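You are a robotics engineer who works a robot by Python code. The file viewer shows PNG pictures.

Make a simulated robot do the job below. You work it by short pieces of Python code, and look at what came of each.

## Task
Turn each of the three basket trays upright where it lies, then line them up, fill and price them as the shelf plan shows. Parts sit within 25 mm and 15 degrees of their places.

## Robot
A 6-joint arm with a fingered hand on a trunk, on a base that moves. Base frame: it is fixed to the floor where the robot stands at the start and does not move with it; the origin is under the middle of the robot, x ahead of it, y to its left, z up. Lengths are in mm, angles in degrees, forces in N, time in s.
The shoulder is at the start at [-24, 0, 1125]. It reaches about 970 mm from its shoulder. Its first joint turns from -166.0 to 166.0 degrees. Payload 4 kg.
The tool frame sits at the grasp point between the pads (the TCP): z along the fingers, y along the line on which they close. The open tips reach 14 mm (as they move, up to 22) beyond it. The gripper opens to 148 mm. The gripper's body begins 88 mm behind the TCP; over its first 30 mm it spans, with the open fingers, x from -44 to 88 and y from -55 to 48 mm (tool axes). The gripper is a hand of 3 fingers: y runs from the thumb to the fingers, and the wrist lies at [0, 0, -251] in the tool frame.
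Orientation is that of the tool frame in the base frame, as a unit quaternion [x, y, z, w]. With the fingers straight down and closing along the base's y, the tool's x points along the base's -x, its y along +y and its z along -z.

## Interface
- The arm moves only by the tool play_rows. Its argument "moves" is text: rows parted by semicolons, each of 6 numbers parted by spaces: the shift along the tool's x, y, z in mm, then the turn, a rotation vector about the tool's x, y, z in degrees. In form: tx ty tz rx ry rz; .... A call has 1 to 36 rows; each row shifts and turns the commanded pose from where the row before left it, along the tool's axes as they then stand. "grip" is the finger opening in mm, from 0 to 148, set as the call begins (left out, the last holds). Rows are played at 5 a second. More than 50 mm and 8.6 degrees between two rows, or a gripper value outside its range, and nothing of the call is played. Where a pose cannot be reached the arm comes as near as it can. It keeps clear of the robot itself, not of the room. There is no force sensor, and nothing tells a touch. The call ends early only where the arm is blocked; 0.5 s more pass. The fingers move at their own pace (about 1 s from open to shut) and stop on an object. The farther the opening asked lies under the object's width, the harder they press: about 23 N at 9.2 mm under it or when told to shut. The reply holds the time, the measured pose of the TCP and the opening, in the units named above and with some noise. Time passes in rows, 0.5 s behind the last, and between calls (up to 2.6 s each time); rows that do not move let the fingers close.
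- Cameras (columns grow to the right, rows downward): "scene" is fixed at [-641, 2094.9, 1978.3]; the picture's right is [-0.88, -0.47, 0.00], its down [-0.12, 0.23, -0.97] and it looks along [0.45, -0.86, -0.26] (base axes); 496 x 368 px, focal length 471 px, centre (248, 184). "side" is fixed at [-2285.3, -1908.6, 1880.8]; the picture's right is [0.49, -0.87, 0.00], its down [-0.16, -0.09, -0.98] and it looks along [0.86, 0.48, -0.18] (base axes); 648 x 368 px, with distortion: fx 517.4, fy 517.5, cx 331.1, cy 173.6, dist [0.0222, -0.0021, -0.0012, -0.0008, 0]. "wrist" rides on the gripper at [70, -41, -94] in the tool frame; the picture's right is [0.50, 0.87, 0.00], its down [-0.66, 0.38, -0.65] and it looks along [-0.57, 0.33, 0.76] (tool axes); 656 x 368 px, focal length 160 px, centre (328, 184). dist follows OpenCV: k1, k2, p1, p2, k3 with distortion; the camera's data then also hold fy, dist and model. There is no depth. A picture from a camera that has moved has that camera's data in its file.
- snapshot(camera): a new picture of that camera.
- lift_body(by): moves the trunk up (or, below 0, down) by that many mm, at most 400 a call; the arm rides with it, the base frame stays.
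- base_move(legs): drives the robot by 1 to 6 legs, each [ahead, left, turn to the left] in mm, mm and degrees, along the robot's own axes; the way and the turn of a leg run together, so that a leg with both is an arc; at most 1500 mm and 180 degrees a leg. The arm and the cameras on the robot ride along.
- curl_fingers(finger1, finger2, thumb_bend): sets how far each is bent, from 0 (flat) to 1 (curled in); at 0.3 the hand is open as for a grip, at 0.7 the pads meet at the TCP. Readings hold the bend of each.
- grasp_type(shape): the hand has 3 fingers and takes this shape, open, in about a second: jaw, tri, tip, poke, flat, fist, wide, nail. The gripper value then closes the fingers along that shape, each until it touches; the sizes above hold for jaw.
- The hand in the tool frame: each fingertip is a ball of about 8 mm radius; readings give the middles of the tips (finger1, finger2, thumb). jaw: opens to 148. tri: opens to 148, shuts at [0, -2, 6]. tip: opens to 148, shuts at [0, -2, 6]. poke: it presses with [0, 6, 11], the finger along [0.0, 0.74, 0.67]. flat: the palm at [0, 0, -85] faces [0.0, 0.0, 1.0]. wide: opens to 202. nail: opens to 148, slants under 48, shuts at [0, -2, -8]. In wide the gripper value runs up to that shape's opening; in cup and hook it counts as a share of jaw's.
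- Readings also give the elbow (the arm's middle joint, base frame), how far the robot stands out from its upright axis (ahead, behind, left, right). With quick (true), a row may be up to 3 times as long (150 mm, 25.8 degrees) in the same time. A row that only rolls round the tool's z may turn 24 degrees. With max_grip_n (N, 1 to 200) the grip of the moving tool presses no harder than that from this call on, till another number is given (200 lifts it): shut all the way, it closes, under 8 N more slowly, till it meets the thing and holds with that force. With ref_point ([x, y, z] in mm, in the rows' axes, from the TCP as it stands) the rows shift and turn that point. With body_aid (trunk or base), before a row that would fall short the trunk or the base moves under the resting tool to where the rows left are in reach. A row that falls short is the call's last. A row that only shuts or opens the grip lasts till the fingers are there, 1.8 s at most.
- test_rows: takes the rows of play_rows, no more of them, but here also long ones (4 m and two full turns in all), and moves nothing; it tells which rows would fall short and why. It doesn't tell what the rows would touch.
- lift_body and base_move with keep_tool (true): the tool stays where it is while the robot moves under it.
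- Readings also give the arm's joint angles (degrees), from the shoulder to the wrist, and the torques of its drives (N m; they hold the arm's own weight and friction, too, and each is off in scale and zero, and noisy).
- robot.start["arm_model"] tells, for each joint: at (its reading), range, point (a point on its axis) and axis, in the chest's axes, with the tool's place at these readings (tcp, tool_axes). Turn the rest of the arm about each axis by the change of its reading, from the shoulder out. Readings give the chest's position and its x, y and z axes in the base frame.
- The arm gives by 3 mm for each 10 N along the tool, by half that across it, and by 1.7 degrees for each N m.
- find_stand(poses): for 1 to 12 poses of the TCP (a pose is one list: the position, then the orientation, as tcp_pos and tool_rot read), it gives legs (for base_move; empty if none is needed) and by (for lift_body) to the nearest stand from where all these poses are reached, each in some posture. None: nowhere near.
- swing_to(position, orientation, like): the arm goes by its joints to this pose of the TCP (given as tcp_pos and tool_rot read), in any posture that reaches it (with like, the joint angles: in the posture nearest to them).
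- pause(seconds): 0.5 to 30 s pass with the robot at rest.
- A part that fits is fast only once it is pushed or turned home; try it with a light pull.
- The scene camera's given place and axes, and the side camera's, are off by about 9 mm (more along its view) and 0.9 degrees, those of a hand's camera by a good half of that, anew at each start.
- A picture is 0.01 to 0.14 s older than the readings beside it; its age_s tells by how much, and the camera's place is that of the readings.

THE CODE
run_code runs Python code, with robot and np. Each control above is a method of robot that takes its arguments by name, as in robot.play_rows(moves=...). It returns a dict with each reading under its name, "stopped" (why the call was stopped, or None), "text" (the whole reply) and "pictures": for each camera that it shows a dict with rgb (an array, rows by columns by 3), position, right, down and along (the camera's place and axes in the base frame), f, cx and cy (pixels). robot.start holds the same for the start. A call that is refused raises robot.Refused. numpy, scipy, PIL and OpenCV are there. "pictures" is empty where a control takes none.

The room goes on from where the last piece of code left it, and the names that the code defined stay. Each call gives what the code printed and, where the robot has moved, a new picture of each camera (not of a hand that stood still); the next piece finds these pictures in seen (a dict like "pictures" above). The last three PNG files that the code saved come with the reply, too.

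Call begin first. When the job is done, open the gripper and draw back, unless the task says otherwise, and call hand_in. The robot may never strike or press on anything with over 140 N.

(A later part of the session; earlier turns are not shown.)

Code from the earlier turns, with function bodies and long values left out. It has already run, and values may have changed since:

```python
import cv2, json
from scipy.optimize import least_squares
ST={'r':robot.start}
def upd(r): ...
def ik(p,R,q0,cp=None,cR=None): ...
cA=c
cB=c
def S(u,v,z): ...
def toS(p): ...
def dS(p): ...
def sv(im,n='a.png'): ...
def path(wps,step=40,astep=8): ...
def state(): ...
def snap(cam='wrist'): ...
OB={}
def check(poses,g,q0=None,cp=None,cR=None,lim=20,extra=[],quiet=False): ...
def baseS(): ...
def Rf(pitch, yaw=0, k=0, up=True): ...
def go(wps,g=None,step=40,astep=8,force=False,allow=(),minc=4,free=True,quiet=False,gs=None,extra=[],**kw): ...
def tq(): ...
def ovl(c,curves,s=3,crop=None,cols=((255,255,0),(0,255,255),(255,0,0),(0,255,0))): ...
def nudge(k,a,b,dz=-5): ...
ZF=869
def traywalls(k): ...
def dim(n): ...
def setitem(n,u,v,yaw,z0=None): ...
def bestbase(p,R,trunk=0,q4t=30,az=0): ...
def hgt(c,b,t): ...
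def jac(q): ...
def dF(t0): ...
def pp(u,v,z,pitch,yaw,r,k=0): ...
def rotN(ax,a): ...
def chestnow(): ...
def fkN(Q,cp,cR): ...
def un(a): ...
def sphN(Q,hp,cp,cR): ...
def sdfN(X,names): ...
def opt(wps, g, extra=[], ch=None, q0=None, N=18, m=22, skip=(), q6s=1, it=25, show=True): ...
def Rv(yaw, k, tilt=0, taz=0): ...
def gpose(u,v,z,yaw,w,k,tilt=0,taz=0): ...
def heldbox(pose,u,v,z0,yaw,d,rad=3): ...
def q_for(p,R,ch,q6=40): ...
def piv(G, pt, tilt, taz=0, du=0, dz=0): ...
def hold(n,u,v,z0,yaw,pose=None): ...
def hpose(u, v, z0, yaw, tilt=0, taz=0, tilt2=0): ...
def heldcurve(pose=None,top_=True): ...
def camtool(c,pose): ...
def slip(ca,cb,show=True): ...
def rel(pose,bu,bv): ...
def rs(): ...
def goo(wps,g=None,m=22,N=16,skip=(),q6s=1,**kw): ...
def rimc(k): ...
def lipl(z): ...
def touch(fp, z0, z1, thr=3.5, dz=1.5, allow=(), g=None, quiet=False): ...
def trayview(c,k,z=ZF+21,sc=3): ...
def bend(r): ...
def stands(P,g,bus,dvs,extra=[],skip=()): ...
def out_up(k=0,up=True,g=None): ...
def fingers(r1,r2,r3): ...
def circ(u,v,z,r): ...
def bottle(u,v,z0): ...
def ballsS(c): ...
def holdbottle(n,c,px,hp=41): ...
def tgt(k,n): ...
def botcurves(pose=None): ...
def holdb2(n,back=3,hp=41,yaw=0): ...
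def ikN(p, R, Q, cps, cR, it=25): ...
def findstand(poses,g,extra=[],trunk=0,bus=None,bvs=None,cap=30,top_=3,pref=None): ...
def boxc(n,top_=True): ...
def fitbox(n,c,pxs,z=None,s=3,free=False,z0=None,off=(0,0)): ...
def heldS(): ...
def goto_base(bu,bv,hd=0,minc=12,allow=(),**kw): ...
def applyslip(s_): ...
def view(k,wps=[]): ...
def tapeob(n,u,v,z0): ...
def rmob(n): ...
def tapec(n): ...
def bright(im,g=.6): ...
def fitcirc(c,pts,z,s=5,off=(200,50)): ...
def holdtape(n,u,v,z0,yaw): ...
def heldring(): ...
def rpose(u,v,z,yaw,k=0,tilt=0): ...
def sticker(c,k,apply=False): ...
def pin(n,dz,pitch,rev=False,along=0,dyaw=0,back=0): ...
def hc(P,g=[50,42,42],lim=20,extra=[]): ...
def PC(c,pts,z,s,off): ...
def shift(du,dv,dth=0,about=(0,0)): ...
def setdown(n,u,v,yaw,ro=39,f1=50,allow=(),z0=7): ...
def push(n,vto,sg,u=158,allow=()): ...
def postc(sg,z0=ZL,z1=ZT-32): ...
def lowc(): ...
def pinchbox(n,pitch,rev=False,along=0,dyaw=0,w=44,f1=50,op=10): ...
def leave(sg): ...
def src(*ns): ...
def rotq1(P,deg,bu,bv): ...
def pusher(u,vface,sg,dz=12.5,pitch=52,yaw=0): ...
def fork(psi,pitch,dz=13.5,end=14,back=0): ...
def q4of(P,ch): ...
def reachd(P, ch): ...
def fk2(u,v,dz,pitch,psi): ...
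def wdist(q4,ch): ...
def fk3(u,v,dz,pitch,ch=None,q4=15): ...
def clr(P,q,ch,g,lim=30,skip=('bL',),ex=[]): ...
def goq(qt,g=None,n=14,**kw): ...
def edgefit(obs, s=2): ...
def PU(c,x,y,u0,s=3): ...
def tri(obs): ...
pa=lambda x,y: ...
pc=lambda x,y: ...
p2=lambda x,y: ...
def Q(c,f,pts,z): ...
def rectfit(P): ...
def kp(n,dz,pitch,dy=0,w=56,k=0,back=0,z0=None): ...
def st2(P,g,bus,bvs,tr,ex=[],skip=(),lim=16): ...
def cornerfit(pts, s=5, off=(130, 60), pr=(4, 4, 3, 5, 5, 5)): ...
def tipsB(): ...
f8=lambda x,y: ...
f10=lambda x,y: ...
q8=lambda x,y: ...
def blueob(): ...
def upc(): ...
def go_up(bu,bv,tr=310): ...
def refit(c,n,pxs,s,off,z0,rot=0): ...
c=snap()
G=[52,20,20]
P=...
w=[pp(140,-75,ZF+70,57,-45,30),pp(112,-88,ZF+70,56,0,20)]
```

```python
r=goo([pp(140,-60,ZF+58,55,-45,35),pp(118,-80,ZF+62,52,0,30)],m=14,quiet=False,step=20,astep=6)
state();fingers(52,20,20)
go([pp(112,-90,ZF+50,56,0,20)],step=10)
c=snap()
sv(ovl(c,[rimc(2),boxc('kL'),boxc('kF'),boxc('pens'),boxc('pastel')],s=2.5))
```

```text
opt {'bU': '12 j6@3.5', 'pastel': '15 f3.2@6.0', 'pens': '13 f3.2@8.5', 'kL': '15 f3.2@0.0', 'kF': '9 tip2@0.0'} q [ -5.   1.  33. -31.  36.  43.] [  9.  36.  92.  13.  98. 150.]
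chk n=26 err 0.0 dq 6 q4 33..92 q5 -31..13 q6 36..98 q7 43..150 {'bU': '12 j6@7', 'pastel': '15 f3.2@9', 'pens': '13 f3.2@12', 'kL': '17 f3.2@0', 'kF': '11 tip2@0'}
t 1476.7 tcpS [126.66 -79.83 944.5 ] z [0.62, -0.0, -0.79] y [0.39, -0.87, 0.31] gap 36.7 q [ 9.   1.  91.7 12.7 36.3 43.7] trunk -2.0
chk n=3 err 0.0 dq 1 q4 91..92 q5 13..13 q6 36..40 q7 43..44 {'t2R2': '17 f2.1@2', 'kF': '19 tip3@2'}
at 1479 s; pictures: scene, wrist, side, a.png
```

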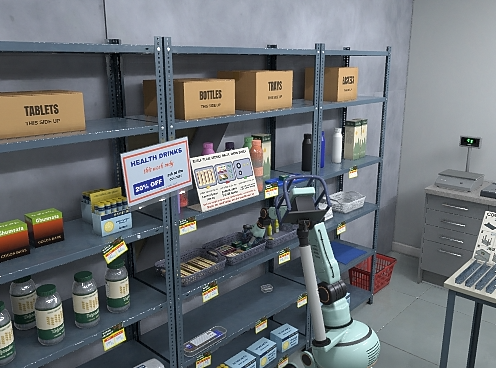

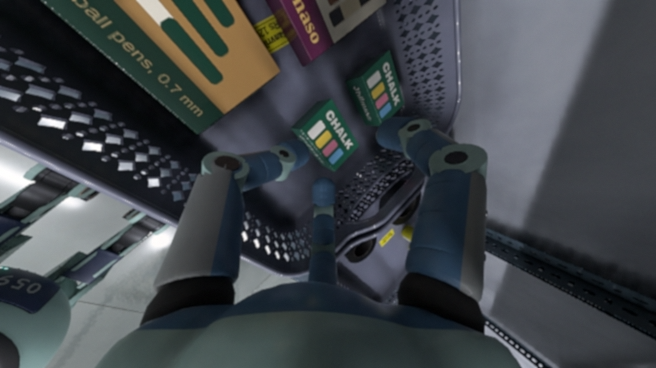

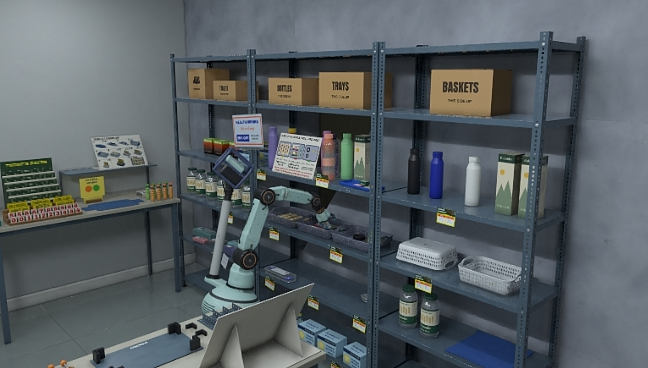

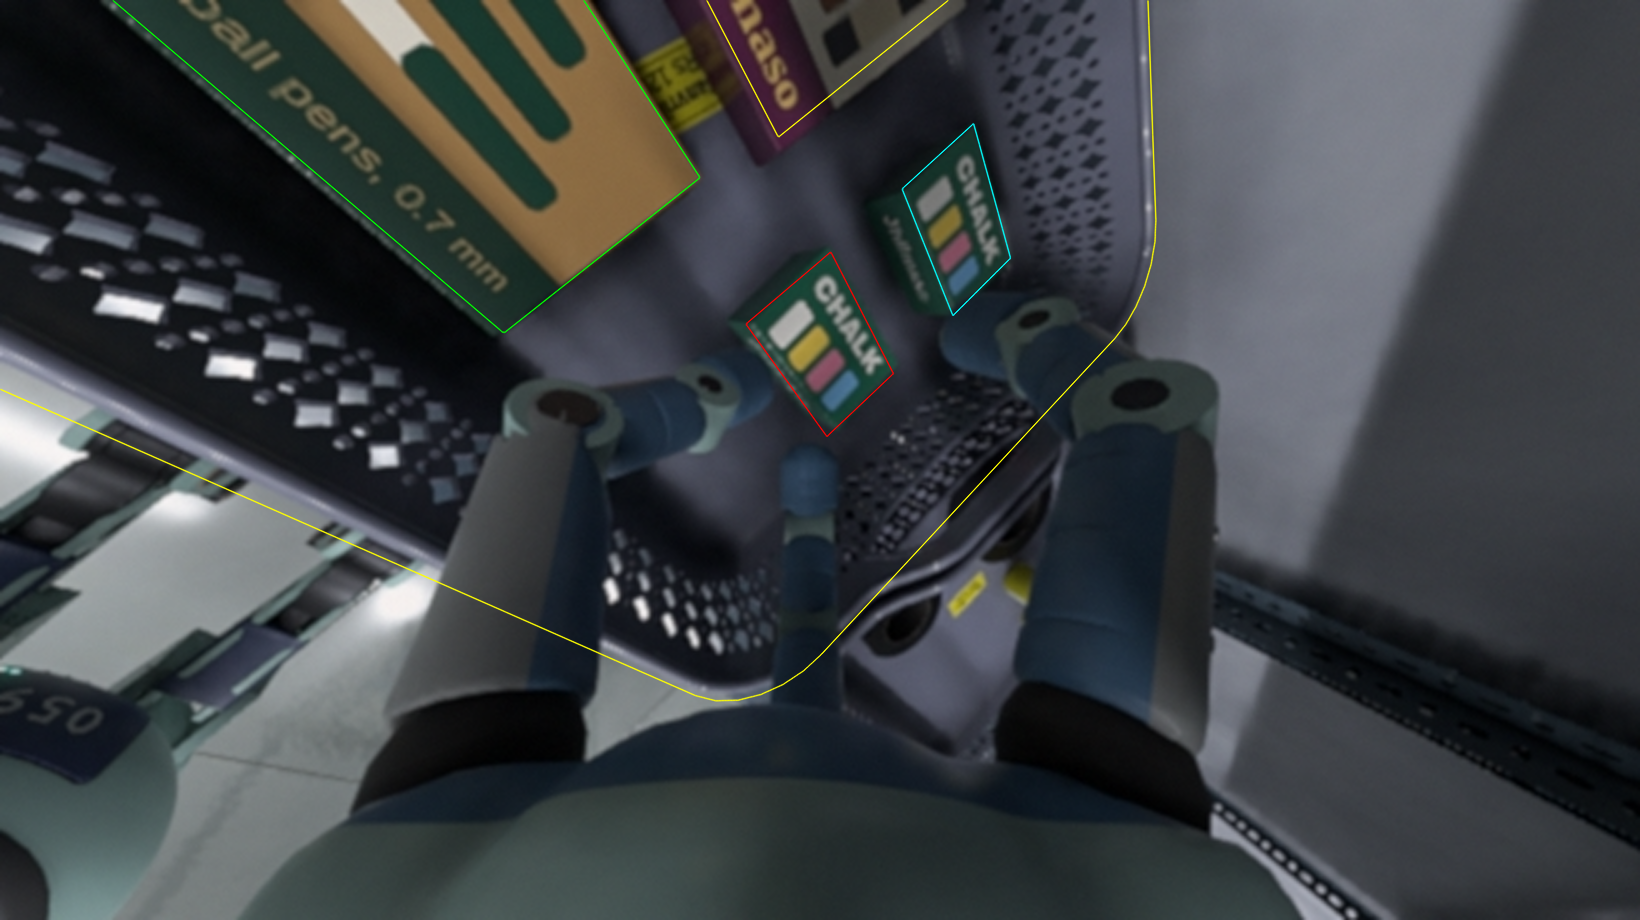

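```python
zz=ZF+1.5+14
go([pp(114,-90,zz,56,0,20)],step=8)
t0=tq()
for u in (120,124,128,132.5):
    go([pp(u,-90,zz,56,0,20)],allow=('kF',),quiet=True,free=False);print(u,dF(t0).round(1))
go([pp(122,-90,zz,56,0,20)],allow=('kF',),quiet=True,free=False)
setitem('kF',160.5,-90,0,ZF+1.5)
go([pp(118,-88,ZF+60,54,0,20)],step=12)
c=snap()
sv(ovl(c,[rimc(2),boxc('kL'),boxc('kF'),boxc('pens'),boxc('pastel')],s=2.5));print(OB['pastel'],dim('pastel'))
```

```text
chk n=5 err 0.0 dq 1 q4 91..95 q5 12..14 q6 35..40 q7 41..43 {'bT': '11 tip3@4', 't2R0': '14 f2.1@4', 't2F1': '18 f2.0@4', 't2R1': '11 f2.1@4', 't2F2': '11 f2.0@4', 't2R2': '15 f2.1@1', 'pens': '19 f3.1@4', 'kF': '7 tip2@4'}
120 [ 0.2 -0.2 -0.5]
124 [ 0.2  0.3 -0.3]
128 [ 1.6  0.2 -1.6]
132.5 [ 1.2  0.3 -1.1]
chk n=4 err 0.0 dq 1 q4 91..93 q5 13..13 q6 36..39 q7 42..42 {'t2R0': '20 f2.1@0', 't2R1': '13 f2.1@0', 't2R2': '16 f2.1@0', 'kF': '12 tip2@0'}
(array([217. ,  50. , 880.5]), array([43.5, 76.5, 10. ]), 1) (87, 153, 20)
at 1484 s; pictures: scene, wrist, side, a.png
```

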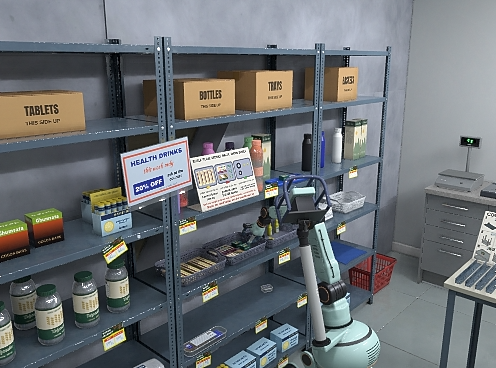

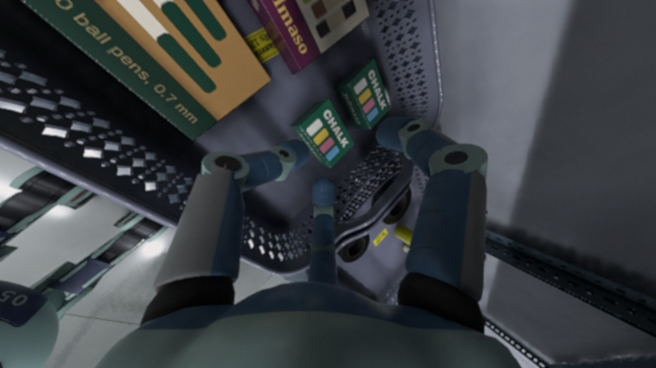

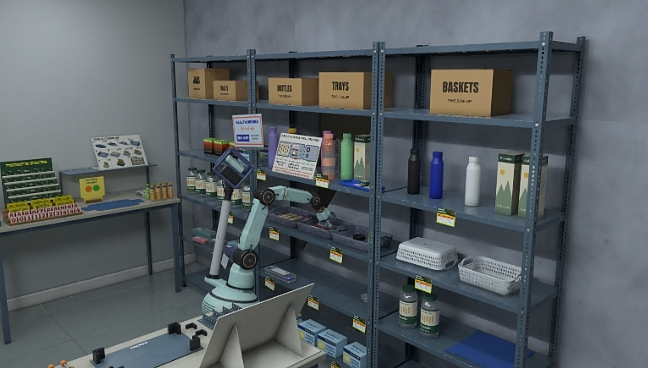

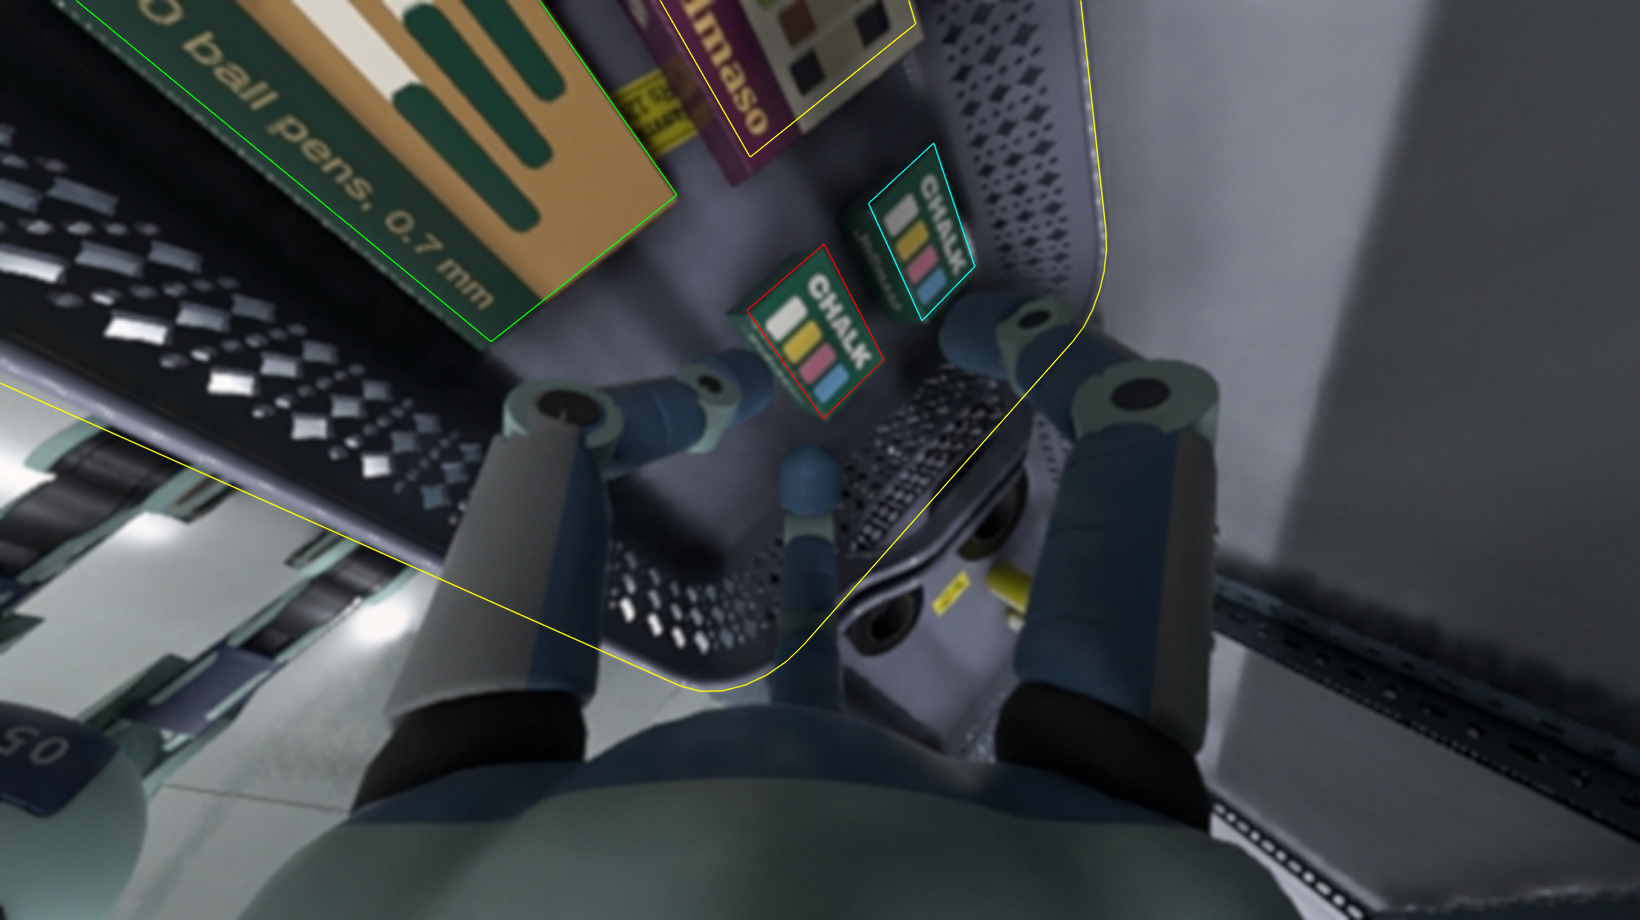

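```python
goo([(S(30,-60,1000),Rf(48,0,0,True))]);state()
sv(cv2.resize(cA['rgb'],None,fx=3,fy=3,interpolation=cv2.INTER_CUBIC),'a.png')
sv(cv2.resize(cB['rgb'],None,fx=3,fy=3,interpolation=cv2.INTER_CUBIC),'b.png')
```

```text
opt {} q [  9. -17.  91.  13.  36.  42.] [ 10.   2. 106.  14.  39.  43.]
t 1487.9 tcpS [  30.4   -61.44 1001.4 ] z [0.67, 0.0, -0.74] y [0.37, -0.87, 0.33] gap 50.1 q [  9.5 -16.9 106.   14.9  36.   41.9] trunk -2.0
at 1488 s; pictures: scene, wrist, side, a.png, b.png
```

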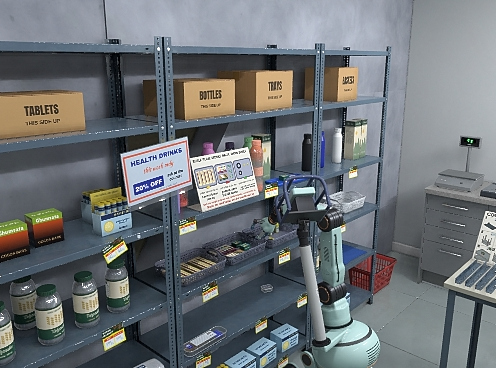

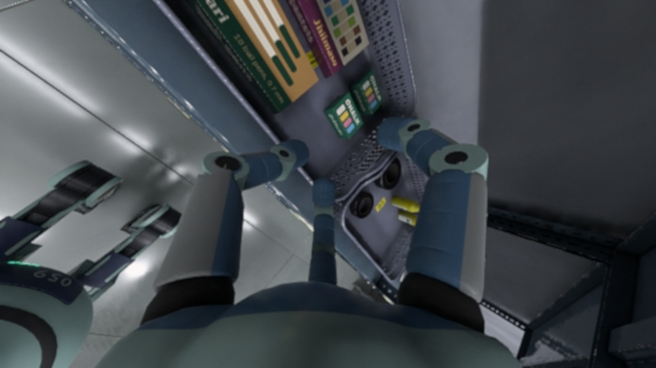

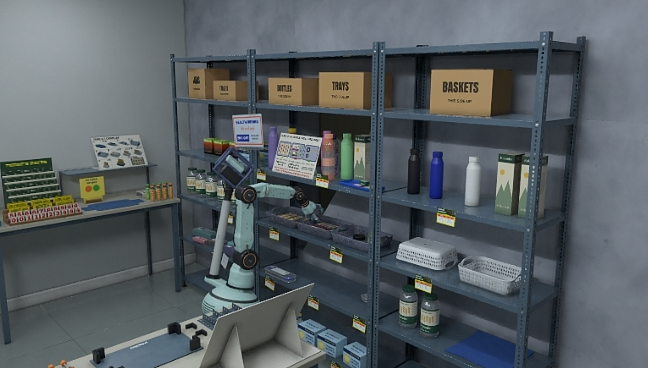

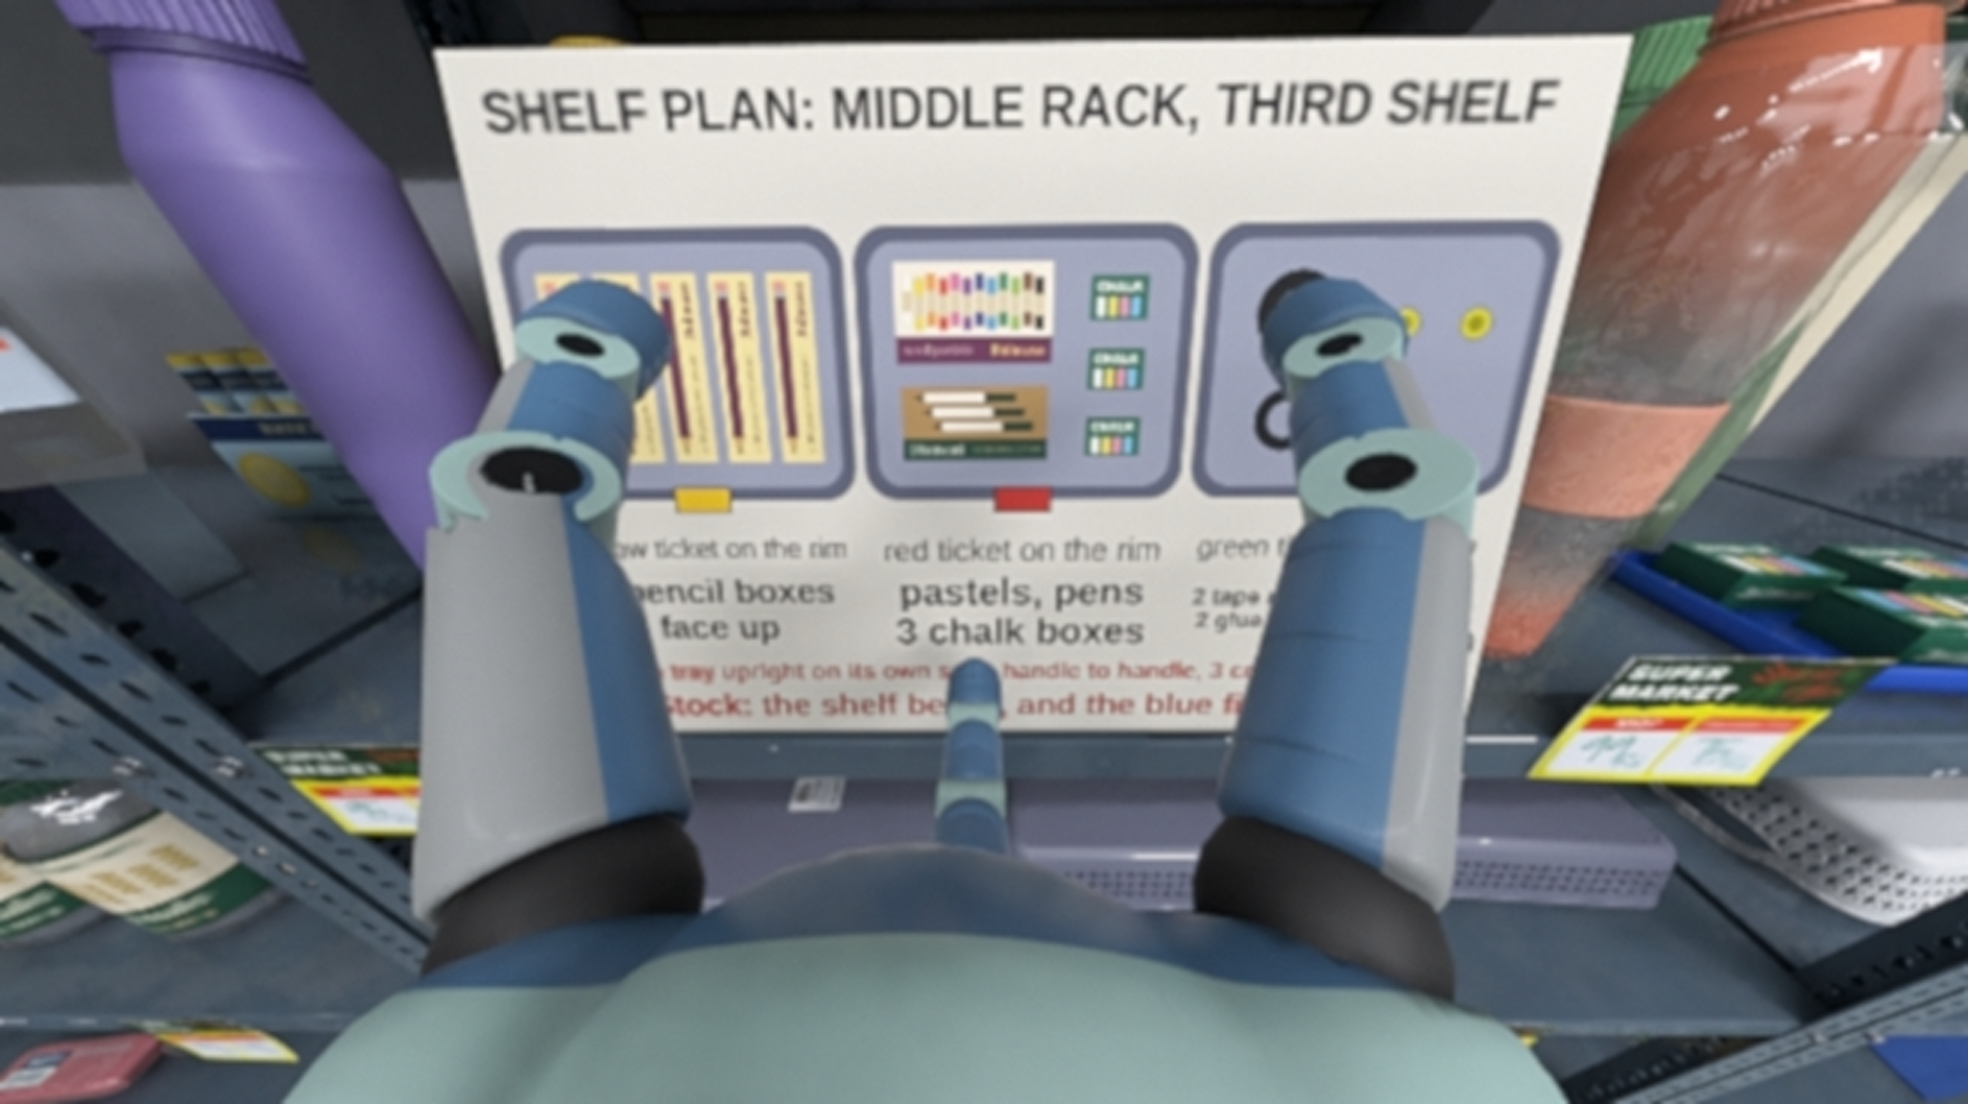

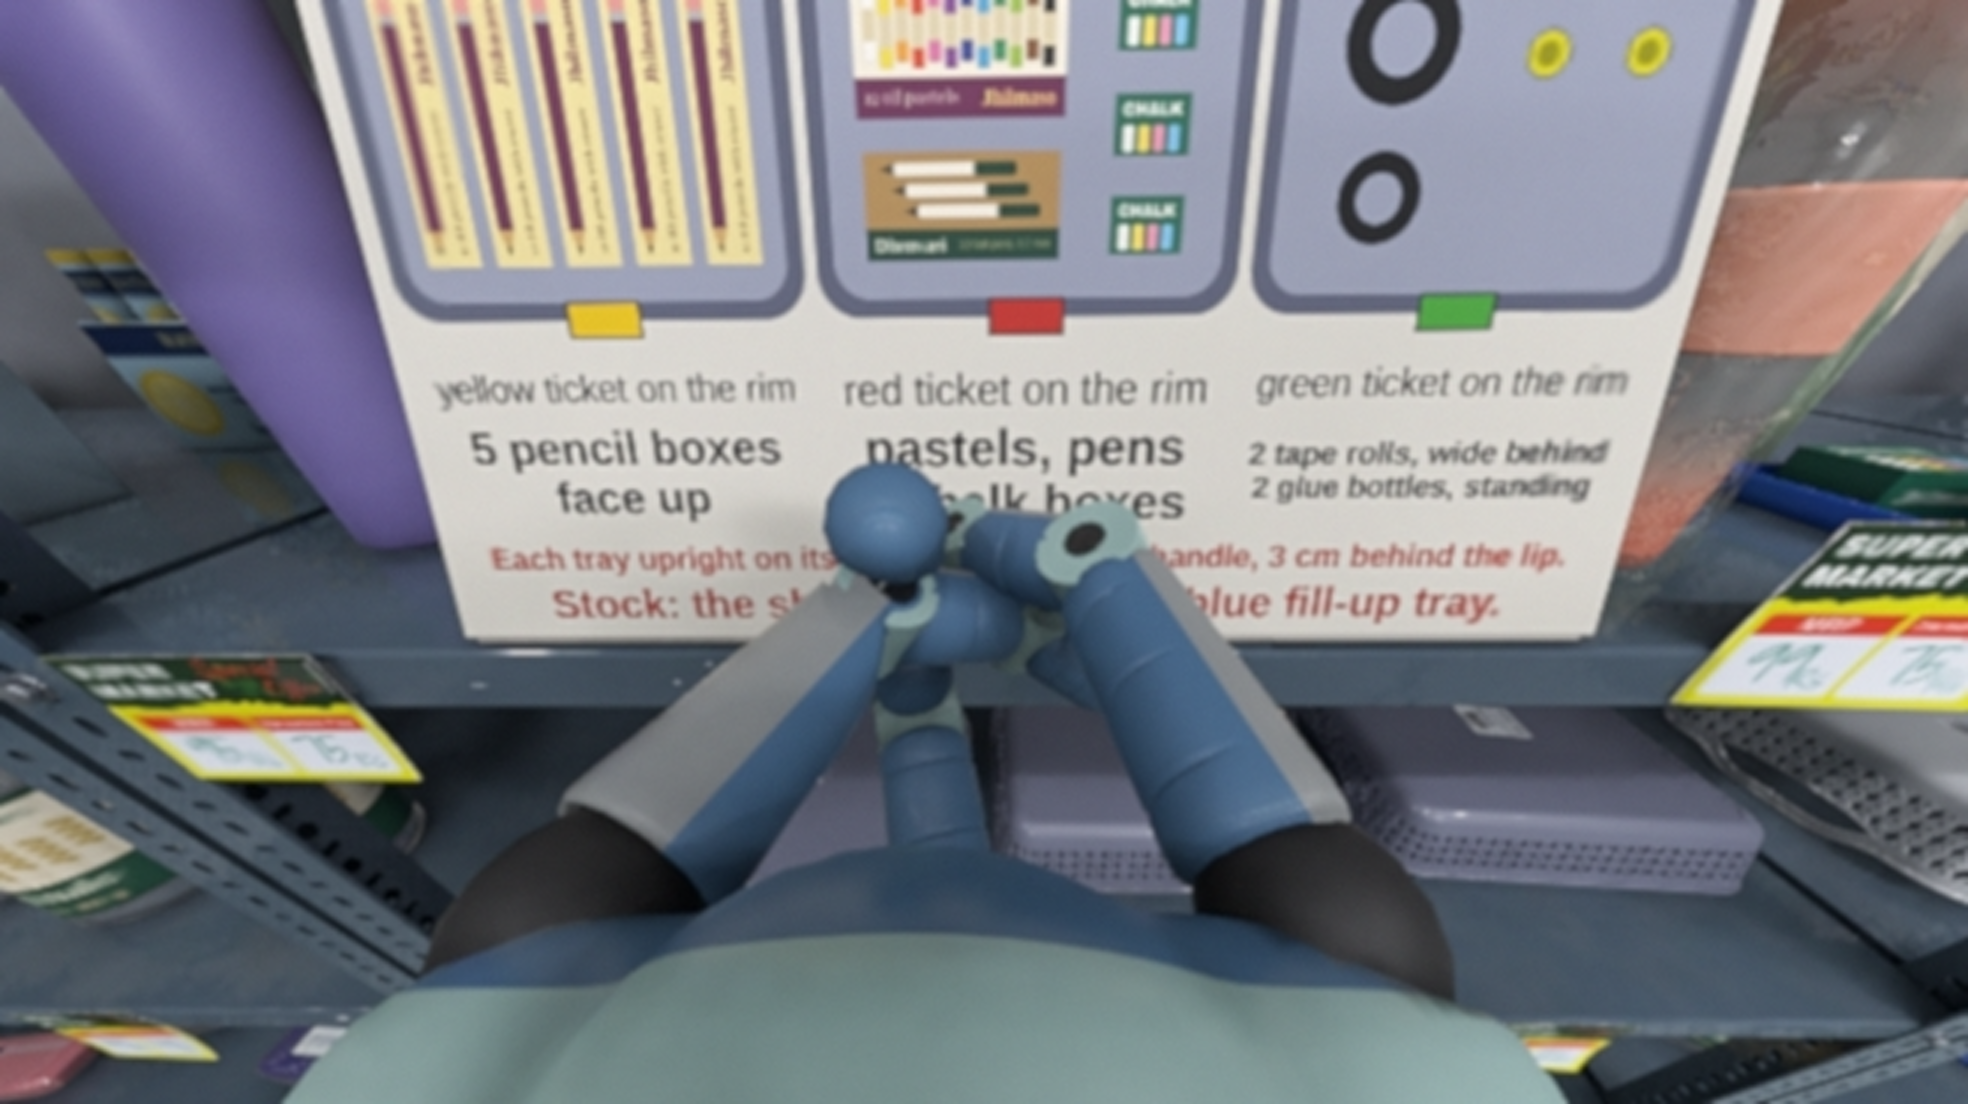

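```python
CAM=np.array([70,-41,-94.])
def campose(u,v,z,R): return S(u,v,z)-R@CAM,R
for pitch,cu,cz in((30,-25,945),(20,-25,935),(35,-10,965),(45,10,985),(40,-20,950)):
    P=campose(cu,-20,cz,Rf(pitch,0,1,True));q,e=ik(*P,np.array(ST['r']['joint angles']))
    print(pitch,cu,cz,toS(P[0]),hc(P,[30,30,30],30),q.round(0),round(e,1))
```

```text
30 -25 945 [ 96.97 -19.49 968.25] {'t2F2': (22, 'f3.1')} [  0. -11.   0. 116.  34.   2. -94.] 0.0
20 -25 935 [ 91.08 -19.49 979.08] {'t2F2': (23, 'f3.1')} [  0. -13.   0. 123.  -5. -14. -55.] 0.0
35 -10 965 [113.53 -19.49 977.53] {} [  0.  -9.   0. 108.   5.  12. -65.] 0.0
45 10 985 [133.83 -19.49 975.89] {} [  0.  -3.   0.  94.   1.  29. -62.] 0.0
40 -20 950 [104.15 -19.49 951.72] {'t2F2': (18, 'f3.1')} [  0.  -8.   0. 108.   3.  16. -64.] 0.0
at 1488 s; pictures: none, as the robot has not moved
```

```python
fingers(45,45,45)
goo([campose(-20,-20,950,Rf(40,0,1,True))],m=15);upd(robot.pause(seconds=.5));c1=snap()
go([campose(33,-20,985,Rf(50,0,1,True))],step=20);upd(robot.pause(seconds=.5));c2=snap()
sv(ovl(c1,[rimc(2)],s=2.8),'a.png');sv(ovl(c2,[rimc(2)],s=2.8),'b.png')
```

```text
opt {'t2F2': '14 f3.1@15.0'} q [  0. -17. 106.   3.  16. -64.] [  9.  -8. 108.  14.  36.  43.]
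chk n=3 err 0.0 dq 8 q4 86..108 q5 1..3 q6 16..37 q7 -64..-61 {'bU': '17 j6@2'}
at 1497 s; pictures: scene, wrist, side, a.png, b.png
```

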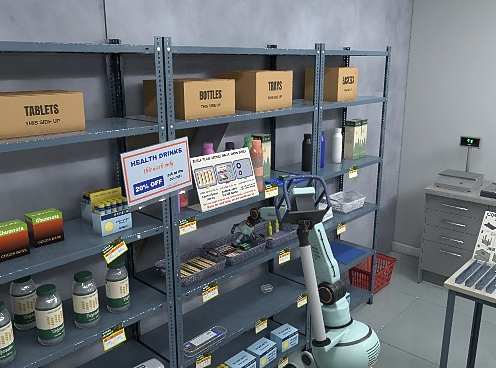

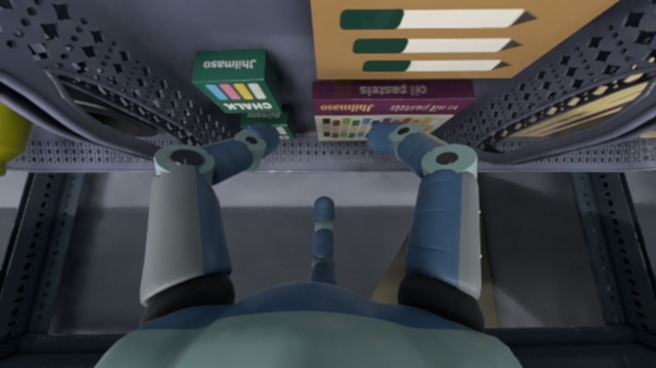

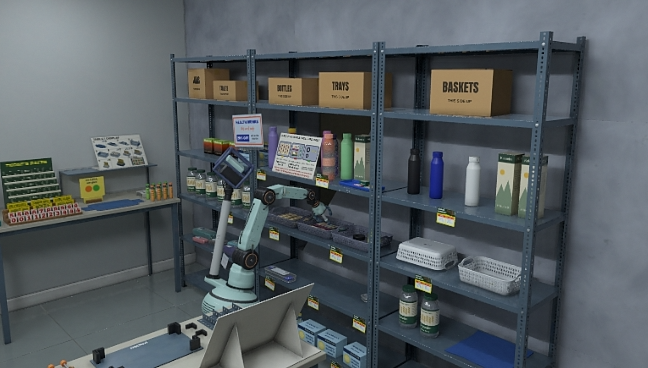

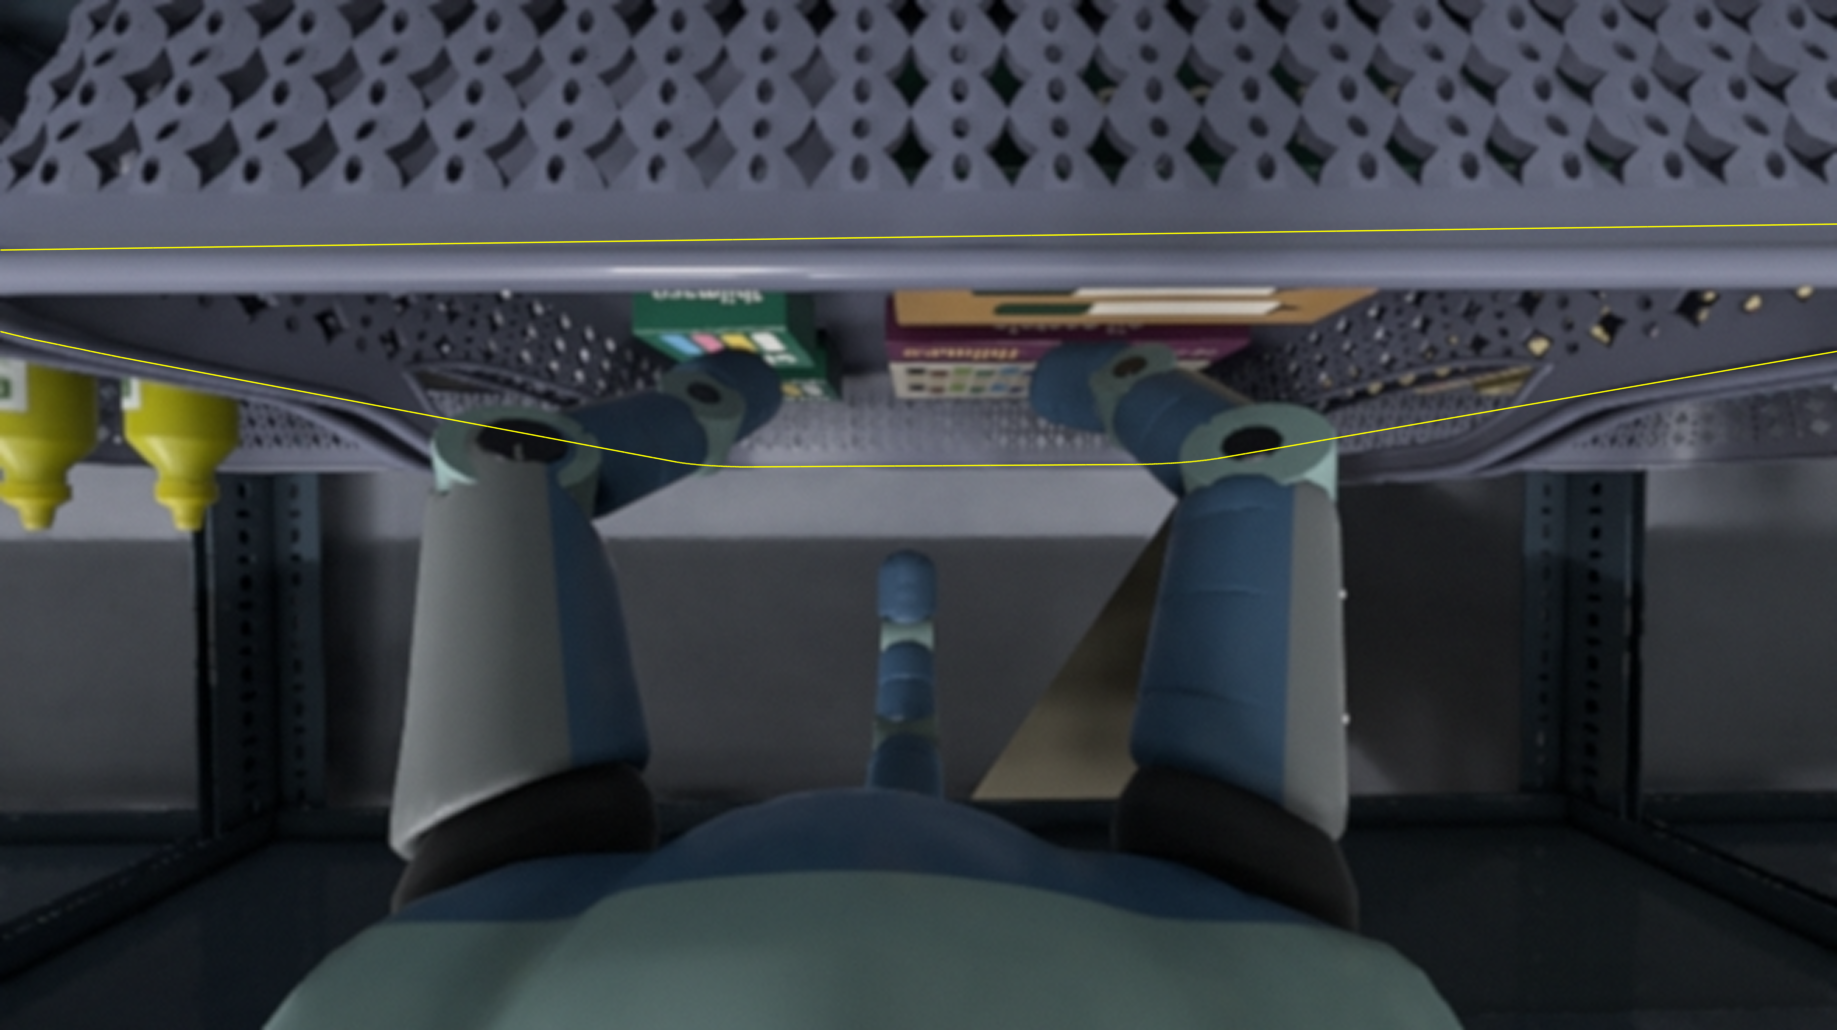

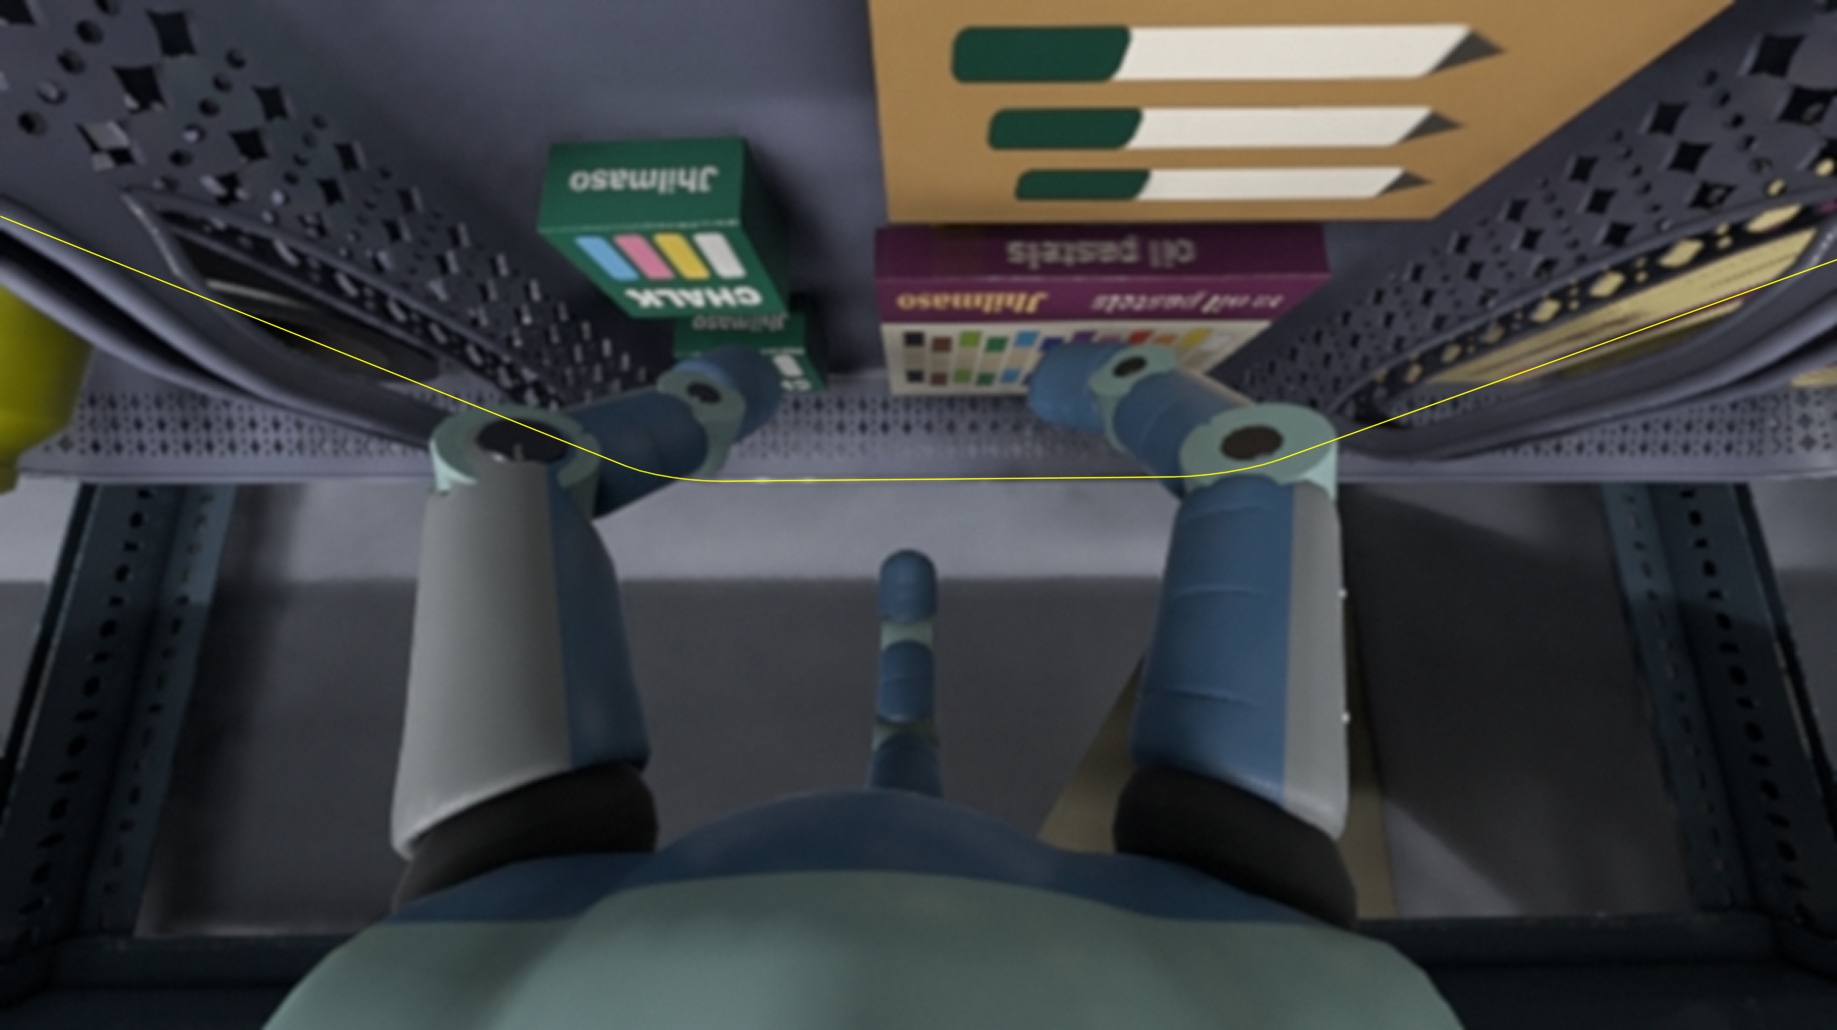

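```python
go([campose(-8,-20,975,Rf(55,0,1,True))],step=20);upd(robot.pause(seconds=.5));c3=snap()
go([campose(-20,-20,1000,Rf(58,0,1,True))],step=20);upd(robot.pause(seconds=.5));c4=snap()
RIMV=[c1,c3,c4]
ims=[ovl(c,[rimc(2)],s=4,crop=(180,0,480,130)) for c in RIMV]
sv(np.vstack(ims));print([toS(c['position']) for c in RIMV])
```

```text
chk n=3 err 0.0 dq 2 q4 86..92 q5 1..1 q6 36..39 q7 -61..-61 {}
chk n=2 err 0.0 dq 4 q4 89..92 q5 0..1 q6 39..46 q7 -61..-60 {'bU': '11 j6@1'}
[array([-17.71, -15.8 , 961.9 ]), array([ -2.36, -13.36, 984.46]), array([ -14.29,  -15.08, 1010.31])]
at 1499 s; pictures: scene, wrist, side, a.png
```

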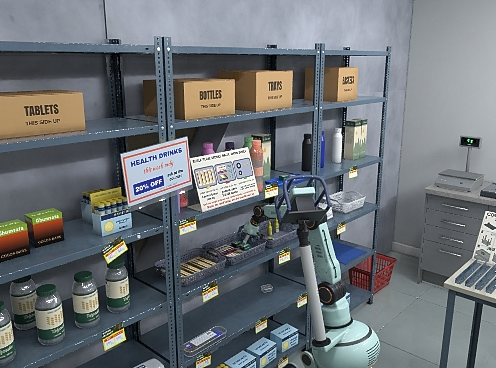

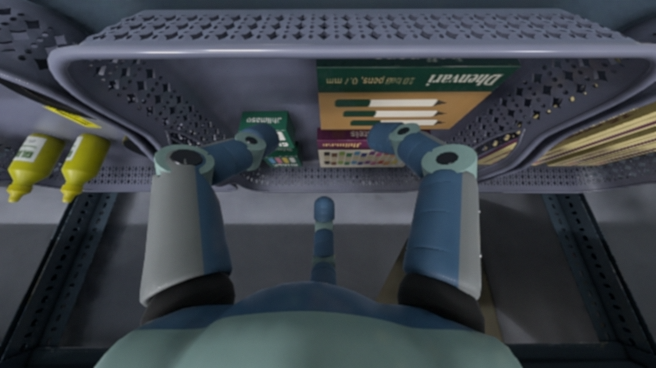

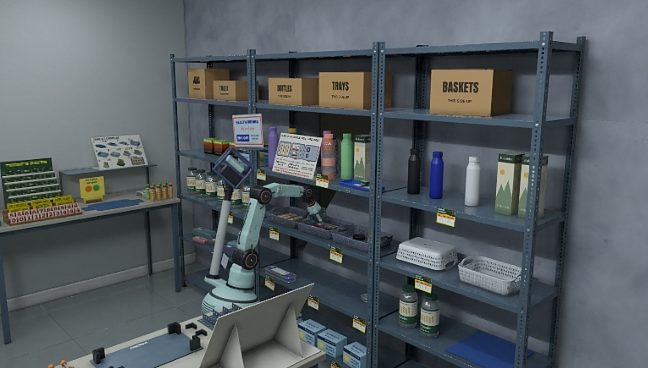

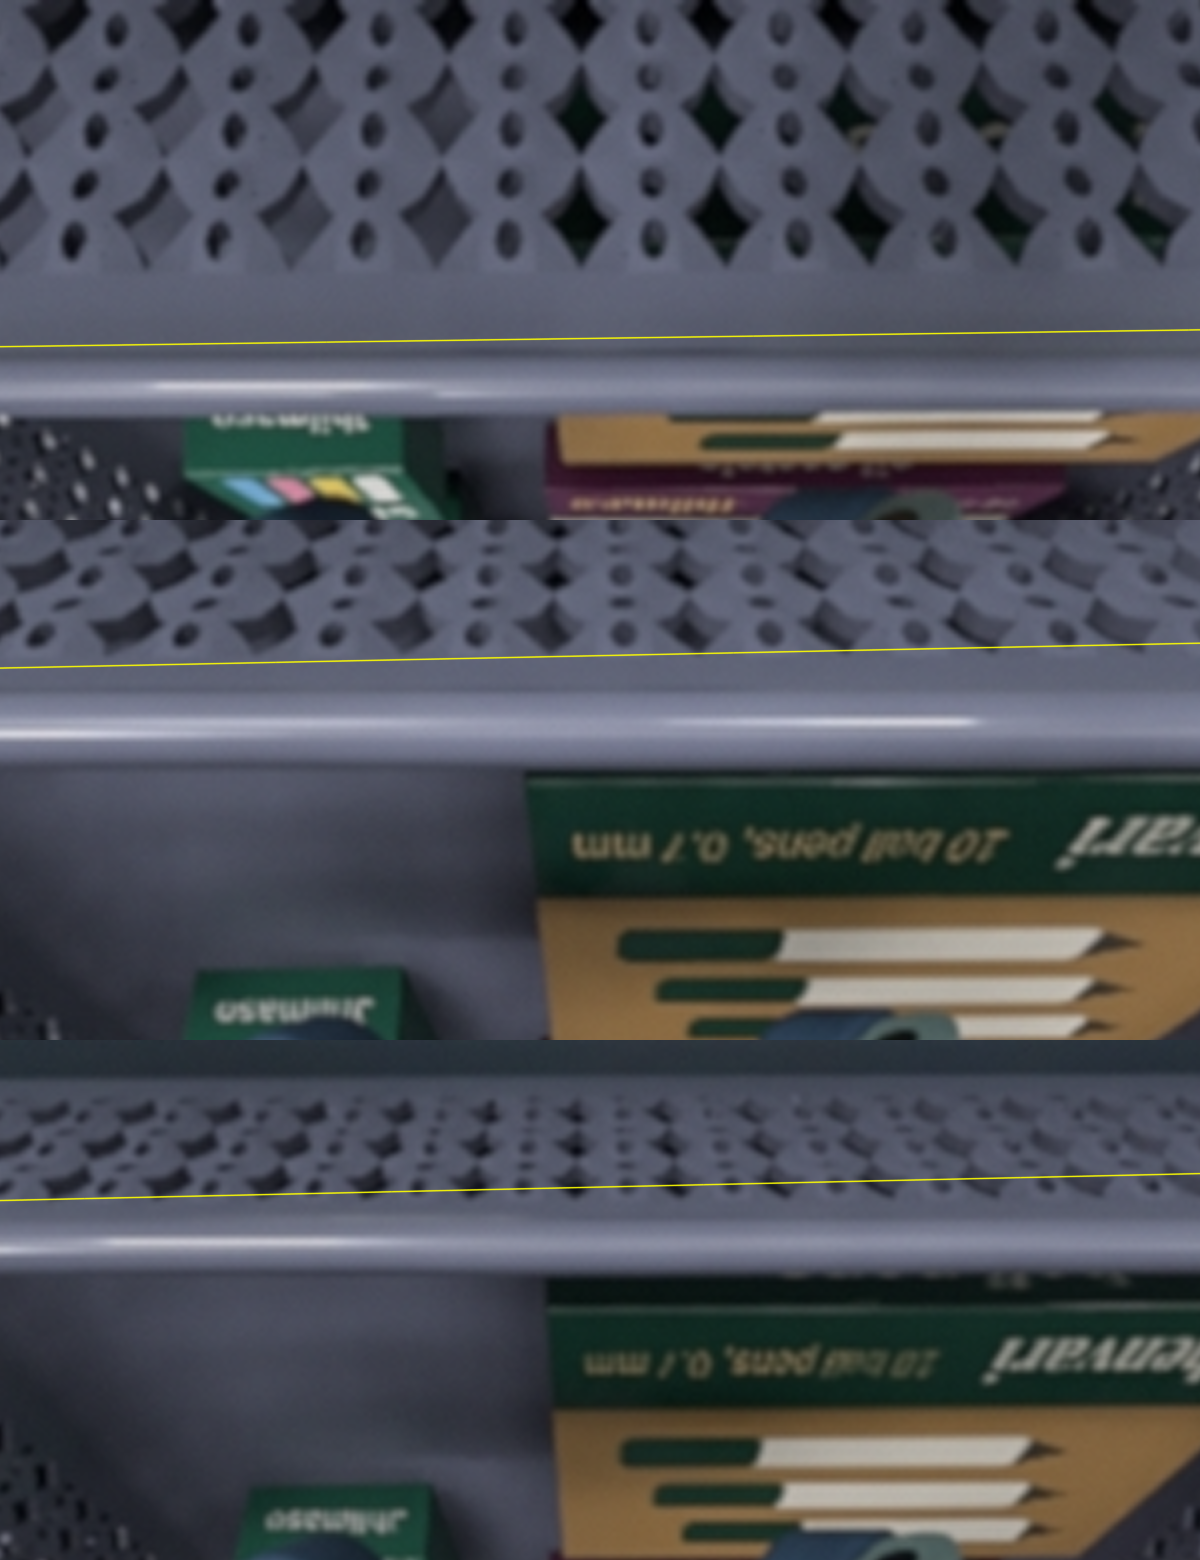

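```python
def ray(c,x,y):
    d=np.array(c['along'])+np.array(c['right'])*(x-c['cx'])/c['f']+np.array(c['down'])*(y-c['cy'])/c['f'];return toS(c['position']),dS(d)
obs=[(c1,353/4,415/4),(c3,(690-520)/4,(768-520)/4),(c4,(1221-1040)/4,(1275-1040)/4)]
def res(x):
    o=[]
    for c,ya,yb in obs:
        for y,sg in((ya,1),(yb,-1)):
            p,d=ray(c,330,y);d2=np.array([d[0],d[2]]);d2/=np.linalg.norm(d2);w=x[:2]-p[[0,2]]
            o.append(d2[0]*w[1]-d2[1]*w[0]-sg*x[2])
    return o
s_=least_squares(res,[35,930,2.5]);print(s_.x,s_.fun)
```

```text
[ 36.12 933.36   2.3 ] [-0.08 -0.01  0.43  0.38 -0.35 -0.37]
at 1499 s; pictures: none, as the robot has not moved
```

```python
import linecache,re
found=[]
for k,v in linecache.cache.items():
    if len(v)==4:
        src=''.join(v[2])
        for m in re.finditer(r'^def ray\(.*\n(?:[ \t]+.*\n)*',src,re.M): found.append((k,m.group(0)))
for f in found: print(f[0]);print(f[1])
```

```text
code2
code295
at 1499 s; pictures: none, as the robot has not moved
```

```python
exec(found[0][1])
import types,dis
used={}
for n_,f_ in list(globals().items()):
    if isinstance(f_,types.FunctionType) and f_.__globals__ is globals():
        def names(co):
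            s=set(i.argval for i in dis.get_instructions(co) if i.opname in('LOAD_GLOBAL','LOAD_NAME'))
            for k_ in co.co_consts:
                if isinstance(k_,types.CodeType): s|=names(k_)
            return s
        for x_ in names(f_.__code__): used.setdefault(x_,[]).append(n_)
for x_ in 'res obs G P w zz CAM c1 c2 c3 c4 f k v m src found q e u pitch cu cz r t0 ims campose re'.split(): 
    if x_ in used: print(x_,used[x_])
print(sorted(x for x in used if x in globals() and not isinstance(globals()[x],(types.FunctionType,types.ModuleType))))
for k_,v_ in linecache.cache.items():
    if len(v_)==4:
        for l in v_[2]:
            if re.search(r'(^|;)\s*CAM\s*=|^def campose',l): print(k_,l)
```

```text
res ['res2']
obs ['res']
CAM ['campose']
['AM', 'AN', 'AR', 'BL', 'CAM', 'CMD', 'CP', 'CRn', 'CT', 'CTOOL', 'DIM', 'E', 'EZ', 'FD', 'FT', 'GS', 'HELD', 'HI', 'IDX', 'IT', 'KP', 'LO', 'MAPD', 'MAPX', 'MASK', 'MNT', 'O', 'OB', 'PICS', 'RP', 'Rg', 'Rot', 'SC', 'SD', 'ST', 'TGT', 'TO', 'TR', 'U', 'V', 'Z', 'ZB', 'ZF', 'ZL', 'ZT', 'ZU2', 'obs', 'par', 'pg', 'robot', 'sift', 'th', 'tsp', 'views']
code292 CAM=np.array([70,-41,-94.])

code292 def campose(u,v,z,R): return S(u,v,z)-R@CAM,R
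at 1499 s; pictures: none, as the robot has not moved
```

```python
goo([(S(40,-20,1010),Rf(48,0,1,True)),(S(-20,-20,1020),Rf(48,0,0,True))]);state()
go_up(-585,-365);state();print(baseS())
```

```text
opt {'bU': '12 j6@0.0'} q [  0. -25.  89.  -0.  38. -61.] [  1.  -2. 111.   2.  46.  57.]
t 1504.9 tcpS [ -19.46  -21.63 1021.2 ] z [0.67, 0.0, -0.74] y [0.37, -0.87, 0.33] gap 62.7 q [  1.9 -25.3 110.6   4.   38.8  55.3] trunk -2.0
base [-604.5   -13.29   -0.68]
opt {} q [ -1. -26. 101.  -0.  39.  56.] [  2. -18. 111.   4.  44.  60.]
None
base [-585.78 -370.11   -0.58]
t 1516.8 tcpS [ -74.14 -369.28 1346.6 ] z [0.64, 0.01, -0.77] y [0.39, -0.87, 0.32] gap 62.7 q [ -0.6  -8.8 100.5   0.4  43.6  59.5] trunk -310.0
[-585.78 -370.11   -0.58]
at 1517 s; pictures: scene, wrist, side
```

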